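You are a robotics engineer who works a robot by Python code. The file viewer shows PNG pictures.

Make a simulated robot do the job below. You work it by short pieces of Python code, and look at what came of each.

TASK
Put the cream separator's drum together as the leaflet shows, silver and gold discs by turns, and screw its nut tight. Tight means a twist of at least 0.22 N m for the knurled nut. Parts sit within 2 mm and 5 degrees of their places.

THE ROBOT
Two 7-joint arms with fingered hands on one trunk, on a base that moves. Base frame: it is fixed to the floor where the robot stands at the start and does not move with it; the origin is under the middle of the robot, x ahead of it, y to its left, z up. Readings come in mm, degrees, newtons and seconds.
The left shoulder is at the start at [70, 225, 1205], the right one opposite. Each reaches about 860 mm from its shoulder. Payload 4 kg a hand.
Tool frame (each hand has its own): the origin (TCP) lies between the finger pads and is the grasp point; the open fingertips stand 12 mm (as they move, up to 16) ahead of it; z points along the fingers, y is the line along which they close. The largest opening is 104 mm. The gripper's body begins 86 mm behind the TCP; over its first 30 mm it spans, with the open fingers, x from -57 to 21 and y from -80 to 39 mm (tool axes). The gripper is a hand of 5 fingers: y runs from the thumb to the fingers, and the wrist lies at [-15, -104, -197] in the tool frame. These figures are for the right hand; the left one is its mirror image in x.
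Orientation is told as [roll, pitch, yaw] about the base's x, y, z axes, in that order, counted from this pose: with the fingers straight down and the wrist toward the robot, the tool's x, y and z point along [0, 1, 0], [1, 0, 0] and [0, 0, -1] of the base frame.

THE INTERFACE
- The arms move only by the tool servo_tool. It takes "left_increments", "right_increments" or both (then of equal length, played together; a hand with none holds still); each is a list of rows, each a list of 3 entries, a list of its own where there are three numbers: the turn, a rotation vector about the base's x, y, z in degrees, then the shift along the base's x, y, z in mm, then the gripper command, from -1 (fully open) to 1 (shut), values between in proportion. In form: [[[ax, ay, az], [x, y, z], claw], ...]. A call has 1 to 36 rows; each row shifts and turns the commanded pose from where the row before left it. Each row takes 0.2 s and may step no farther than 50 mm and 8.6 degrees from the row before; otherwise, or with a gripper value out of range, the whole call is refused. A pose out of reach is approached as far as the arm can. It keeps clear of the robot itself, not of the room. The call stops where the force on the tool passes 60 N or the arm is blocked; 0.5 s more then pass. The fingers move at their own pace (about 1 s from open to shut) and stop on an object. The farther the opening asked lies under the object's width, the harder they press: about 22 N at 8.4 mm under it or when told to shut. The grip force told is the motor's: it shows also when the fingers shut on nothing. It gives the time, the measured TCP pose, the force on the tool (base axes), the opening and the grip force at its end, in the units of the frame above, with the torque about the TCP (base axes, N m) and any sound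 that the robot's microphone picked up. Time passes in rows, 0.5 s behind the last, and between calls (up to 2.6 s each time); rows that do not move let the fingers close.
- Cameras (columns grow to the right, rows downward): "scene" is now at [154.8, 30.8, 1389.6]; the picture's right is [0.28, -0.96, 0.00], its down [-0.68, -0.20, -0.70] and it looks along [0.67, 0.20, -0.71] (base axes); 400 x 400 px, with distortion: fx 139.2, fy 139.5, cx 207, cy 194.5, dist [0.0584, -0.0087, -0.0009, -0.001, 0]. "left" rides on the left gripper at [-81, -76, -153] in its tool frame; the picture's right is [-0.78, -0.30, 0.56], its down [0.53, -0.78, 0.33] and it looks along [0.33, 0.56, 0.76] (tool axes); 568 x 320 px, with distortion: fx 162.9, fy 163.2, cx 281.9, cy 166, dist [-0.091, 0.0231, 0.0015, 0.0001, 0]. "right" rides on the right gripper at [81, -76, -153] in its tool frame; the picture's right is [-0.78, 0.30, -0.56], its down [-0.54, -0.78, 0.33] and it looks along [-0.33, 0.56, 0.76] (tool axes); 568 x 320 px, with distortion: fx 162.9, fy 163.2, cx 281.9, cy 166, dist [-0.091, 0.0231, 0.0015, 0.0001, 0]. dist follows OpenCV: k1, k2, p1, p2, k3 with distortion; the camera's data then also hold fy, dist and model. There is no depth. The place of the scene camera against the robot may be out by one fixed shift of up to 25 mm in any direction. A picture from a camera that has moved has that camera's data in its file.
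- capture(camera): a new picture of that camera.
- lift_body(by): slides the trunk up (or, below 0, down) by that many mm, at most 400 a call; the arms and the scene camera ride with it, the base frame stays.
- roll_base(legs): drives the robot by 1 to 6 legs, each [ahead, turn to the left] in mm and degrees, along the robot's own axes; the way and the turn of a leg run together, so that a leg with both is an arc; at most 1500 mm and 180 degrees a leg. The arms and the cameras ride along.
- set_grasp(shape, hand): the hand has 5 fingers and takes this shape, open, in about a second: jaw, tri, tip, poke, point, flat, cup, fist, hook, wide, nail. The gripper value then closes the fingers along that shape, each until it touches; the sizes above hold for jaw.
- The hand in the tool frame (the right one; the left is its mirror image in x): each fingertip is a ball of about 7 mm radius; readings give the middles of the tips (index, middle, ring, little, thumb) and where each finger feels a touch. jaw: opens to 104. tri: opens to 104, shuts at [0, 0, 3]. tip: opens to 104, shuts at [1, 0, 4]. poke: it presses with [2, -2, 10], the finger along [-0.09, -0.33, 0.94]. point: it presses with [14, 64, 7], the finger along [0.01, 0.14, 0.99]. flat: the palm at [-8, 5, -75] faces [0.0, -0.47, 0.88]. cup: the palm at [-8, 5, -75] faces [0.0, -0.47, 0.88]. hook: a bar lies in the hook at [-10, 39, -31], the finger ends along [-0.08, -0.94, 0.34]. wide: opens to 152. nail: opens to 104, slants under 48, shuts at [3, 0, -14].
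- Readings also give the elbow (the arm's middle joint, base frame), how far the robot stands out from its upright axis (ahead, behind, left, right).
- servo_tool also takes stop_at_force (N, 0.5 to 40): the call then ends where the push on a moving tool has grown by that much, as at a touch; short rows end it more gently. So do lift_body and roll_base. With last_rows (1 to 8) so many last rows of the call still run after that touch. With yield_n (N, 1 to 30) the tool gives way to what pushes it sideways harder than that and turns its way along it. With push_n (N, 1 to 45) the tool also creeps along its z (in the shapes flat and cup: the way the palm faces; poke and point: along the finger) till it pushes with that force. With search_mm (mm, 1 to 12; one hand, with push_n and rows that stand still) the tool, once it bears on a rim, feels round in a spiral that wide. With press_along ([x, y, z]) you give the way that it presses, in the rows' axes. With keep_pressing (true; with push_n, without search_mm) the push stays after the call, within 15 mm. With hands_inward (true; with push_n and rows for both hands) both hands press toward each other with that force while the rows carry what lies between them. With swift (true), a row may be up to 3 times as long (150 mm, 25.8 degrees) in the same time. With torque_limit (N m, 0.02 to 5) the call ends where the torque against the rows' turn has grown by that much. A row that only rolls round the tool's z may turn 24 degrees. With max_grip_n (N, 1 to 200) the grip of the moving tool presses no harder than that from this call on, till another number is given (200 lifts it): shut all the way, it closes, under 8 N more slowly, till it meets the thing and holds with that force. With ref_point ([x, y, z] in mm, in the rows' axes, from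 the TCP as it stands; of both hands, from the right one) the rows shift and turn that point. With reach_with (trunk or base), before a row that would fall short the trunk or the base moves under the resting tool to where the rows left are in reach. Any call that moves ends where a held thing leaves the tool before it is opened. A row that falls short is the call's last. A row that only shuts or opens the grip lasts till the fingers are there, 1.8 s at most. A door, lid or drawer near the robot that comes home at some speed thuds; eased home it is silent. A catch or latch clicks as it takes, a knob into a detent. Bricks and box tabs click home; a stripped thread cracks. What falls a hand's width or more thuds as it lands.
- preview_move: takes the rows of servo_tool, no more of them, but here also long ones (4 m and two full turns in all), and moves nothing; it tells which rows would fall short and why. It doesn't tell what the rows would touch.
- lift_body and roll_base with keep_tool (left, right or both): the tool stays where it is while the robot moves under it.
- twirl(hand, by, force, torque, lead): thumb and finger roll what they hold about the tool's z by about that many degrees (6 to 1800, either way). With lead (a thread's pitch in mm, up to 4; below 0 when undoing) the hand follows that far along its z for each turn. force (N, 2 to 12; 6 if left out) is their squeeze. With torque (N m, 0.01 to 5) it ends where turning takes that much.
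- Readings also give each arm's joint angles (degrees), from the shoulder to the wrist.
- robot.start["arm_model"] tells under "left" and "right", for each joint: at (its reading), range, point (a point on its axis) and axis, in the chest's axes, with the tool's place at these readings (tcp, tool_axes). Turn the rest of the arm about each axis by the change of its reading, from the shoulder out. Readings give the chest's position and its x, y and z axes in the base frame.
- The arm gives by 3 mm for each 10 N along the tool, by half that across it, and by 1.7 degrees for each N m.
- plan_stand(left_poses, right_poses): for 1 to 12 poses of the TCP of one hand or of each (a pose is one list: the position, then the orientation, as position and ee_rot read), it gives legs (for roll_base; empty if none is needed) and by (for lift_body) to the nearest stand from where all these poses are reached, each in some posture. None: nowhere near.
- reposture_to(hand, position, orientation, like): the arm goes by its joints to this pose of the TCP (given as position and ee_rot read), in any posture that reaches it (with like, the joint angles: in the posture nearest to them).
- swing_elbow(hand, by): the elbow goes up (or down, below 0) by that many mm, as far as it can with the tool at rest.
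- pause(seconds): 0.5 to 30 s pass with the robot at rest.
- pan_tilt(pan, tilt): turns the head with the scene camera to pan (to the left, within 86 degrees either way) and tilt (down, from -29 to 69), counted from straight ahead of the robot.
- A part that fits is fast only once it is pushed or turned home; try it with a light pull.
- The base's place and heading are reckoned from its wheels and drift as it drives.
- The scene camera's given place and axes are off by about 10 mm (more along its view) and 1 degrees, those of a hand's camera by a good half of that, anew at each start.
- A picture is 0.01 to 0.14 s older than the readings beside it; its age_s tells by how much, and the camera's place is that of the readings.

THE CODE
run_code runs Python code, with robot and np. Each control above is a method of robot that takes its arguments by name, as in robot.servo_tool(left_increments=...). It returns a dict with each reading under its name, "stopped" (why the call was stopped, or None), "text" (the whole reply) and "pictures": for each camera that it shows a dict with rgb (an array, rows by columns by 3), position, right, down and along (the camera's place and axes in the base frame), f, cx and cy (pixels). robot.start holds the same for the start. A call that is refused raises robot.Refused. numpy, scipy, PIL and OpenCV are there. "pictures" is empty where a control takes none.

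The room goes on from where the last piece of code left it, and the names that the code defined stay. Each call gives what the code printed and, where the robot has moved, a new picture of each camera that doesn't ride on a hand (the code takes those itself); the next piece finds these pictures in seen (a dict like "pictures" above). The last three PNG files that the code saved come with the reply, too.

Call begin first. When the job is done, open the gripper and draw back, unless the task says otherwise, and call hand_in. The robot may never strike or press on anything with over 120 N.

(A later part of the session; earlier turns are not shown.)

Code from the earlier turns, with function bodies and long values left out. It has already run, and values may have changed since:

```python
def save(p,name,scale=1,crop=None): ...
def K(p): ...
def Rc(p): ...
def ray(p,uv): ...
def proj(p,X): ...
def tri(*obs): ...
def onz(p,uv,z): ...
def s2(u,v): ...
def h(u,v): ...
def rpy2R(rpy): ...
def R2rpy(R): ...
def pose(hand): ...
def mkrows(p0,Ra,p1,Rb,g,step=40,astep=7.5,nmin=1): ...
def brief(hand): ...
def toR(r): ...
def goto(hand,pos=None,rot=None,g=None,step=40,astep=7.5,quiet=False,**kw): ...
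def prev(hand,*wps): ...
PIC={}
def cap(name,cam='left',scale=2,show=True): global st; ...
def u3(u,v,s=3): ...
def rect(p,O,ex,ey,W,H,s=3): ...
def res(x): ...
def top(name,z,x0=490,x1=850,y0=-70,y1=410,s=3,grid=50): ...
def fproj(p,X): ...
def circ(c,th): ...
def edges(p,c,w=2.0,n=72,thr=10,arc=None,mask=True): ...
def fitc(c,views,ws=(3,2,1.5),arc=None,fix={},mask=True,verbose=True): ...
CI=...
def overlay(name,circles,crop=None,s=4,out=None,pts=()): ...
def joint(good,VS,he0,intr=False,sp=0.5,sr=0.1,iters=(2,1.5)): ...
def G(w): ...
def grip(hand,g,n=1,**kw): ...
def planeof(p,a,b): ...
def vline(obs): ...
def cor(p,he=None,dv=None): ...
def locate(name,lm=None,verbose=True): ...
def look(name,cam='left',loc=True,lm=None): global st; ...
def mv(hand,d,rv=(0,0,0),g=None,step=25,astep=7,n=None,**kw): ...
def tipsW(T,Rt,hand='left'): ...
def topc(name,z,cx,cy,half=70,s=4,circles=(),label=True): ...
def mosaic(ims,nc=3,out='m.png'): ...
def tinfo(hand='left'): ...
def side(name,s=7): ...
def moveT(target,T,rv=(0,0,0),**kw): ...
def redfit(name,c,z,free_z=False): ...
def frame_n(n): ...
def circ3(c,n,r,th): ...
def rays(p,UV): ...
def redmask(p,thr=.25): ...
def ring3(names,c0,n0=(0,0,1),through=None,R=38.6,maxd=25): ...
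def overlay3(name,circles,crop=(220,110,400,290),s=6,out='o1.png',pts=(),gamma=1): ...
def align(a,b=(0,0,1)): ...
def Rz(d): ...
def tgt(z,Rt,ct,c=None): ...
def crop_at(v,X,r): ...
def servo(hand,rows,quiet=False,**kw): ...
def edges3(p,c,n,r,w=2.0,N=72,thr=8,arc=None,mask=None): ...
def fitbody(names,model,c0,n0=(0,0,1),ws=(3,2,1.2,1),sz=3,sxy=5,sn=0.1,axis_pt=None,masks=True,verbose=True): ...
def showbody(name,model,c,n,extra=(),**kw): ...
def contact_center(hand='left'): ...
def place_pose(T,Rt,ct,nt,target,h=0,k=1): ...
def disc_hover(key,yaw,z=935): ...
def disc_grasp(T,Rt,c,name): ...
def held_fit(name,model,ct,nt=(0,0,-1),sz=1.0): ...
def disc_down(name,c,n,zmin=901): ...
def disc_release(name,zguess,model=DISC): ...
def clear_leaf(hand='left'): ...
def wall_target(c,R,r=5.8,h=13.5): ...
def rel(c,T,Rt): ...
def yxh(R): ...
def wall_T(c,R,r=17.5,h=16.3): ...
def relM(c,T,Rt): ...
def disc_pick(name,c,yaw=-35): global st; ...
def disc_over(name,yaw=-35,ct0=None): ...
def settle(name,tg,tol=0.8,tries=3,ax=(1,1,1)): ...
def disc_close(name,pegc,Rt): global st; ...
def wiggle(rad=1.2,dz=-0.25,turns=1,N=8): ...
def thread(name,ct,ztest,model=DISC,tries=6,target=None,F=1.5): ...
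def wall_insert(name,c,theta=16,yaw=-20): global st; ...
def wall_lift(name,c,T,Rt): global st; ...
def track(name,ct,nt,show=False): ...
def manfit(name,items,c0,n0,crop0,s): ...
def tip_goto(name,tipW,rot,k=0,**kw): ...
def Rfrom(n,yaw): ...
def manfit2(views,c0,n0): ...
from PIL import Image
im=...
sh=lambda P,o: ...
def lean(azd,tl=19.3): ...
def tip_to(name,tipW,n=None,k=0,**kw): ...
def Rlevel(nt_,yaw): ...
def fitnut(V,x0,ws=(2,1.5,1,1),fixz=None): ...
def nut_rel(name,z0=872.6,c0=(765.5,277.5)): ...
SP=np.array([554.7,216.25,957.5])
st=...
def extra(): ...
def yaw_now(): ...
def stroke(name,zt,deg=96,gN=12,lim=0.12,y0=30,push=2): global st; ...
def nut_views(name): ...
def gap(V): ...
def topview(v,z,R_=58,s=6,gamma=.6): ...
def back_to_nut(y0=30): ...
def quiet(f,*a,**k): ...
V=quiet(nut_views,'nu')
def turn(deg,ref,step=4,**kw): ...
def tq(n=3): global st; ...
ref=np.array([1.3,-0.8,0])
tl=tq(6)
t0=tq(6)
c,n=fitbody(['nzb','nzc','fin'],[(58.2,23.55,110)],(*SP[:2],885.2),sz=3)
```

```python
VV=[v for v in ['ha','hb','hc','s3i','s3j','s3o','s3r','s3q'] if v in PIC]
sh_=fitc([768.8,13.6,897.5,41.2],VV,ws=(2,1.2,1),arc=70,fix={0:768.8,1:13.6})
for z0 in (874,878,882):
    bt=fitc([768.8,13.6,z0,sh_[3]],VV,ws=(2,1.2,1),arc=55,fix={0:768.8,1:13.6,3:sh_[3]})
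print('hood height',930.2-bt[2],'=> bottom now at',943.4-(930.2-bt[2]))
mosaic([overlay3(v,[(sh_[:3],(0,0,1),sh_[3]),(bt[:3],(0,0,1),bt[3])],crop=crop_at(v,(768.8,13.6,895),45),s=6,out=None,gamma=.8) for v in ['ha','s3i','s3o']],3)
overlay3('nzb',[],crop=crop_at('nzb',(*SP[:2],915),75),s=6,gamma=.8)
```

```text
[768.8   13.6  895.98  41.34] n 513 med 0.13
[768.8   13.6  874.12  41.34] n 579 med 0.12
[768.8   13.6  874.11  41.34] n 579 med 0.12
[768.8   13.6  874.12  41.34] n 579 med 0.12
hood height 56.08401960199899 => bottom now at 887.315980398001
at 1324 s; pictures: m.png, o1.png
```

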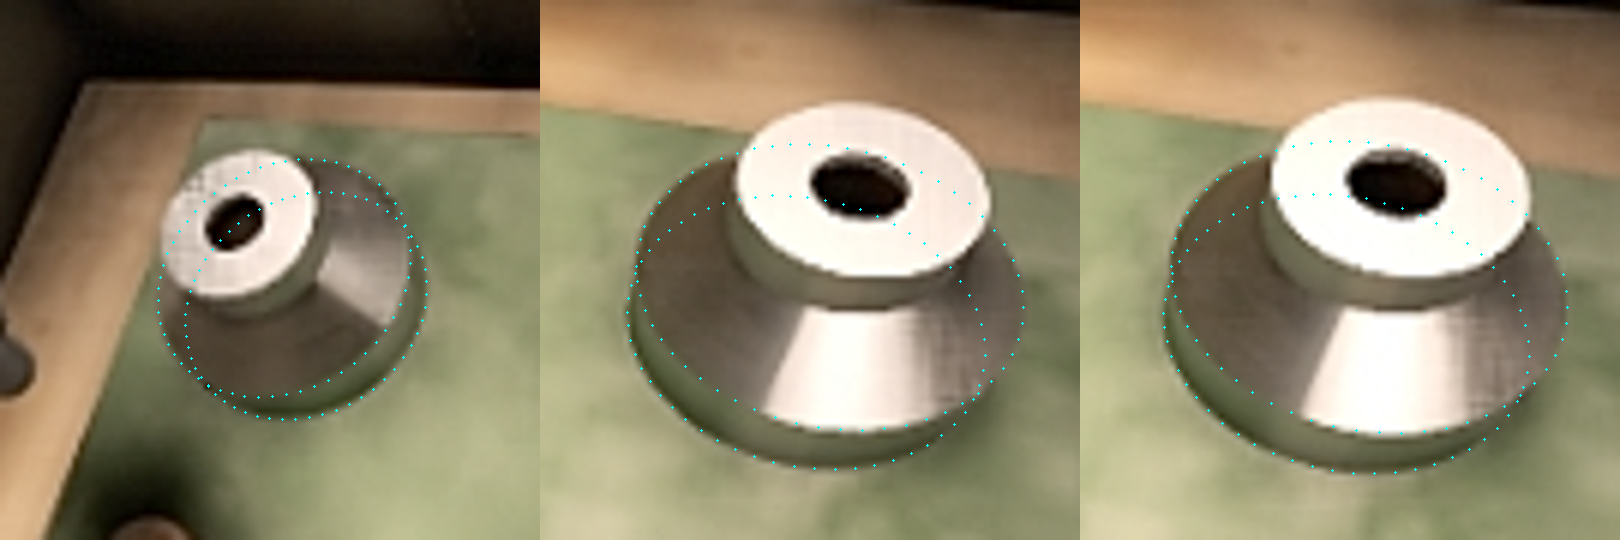

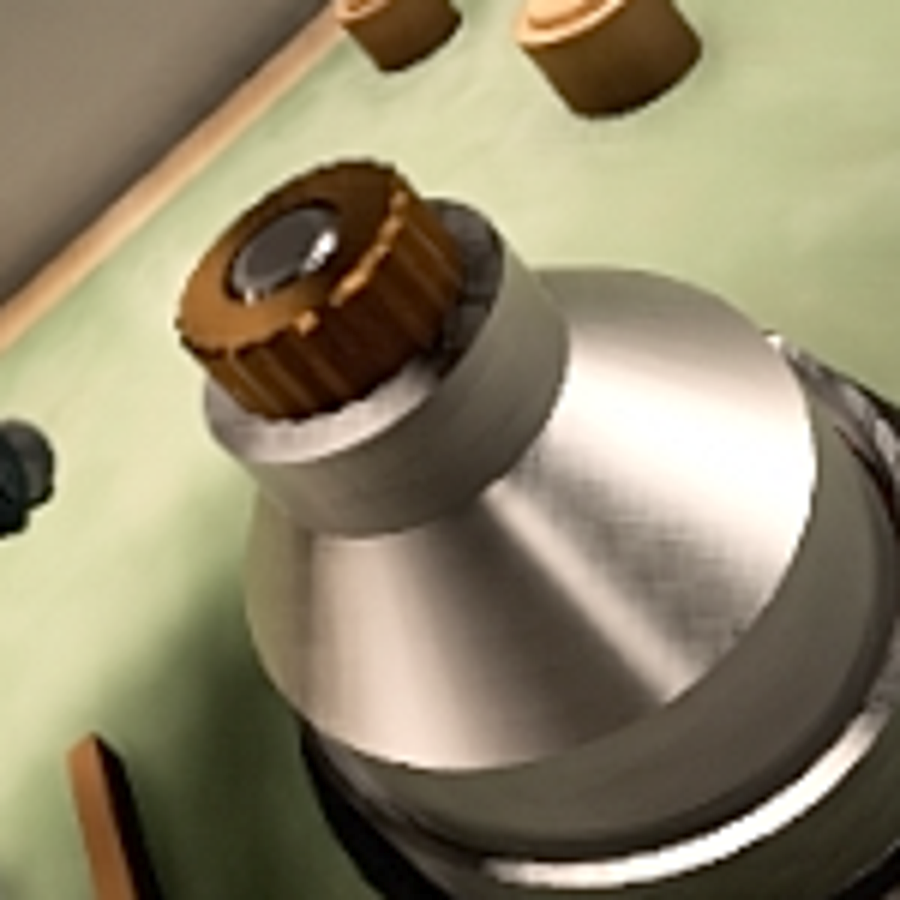

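Request:
hand_in()

```text
Handed in.
```

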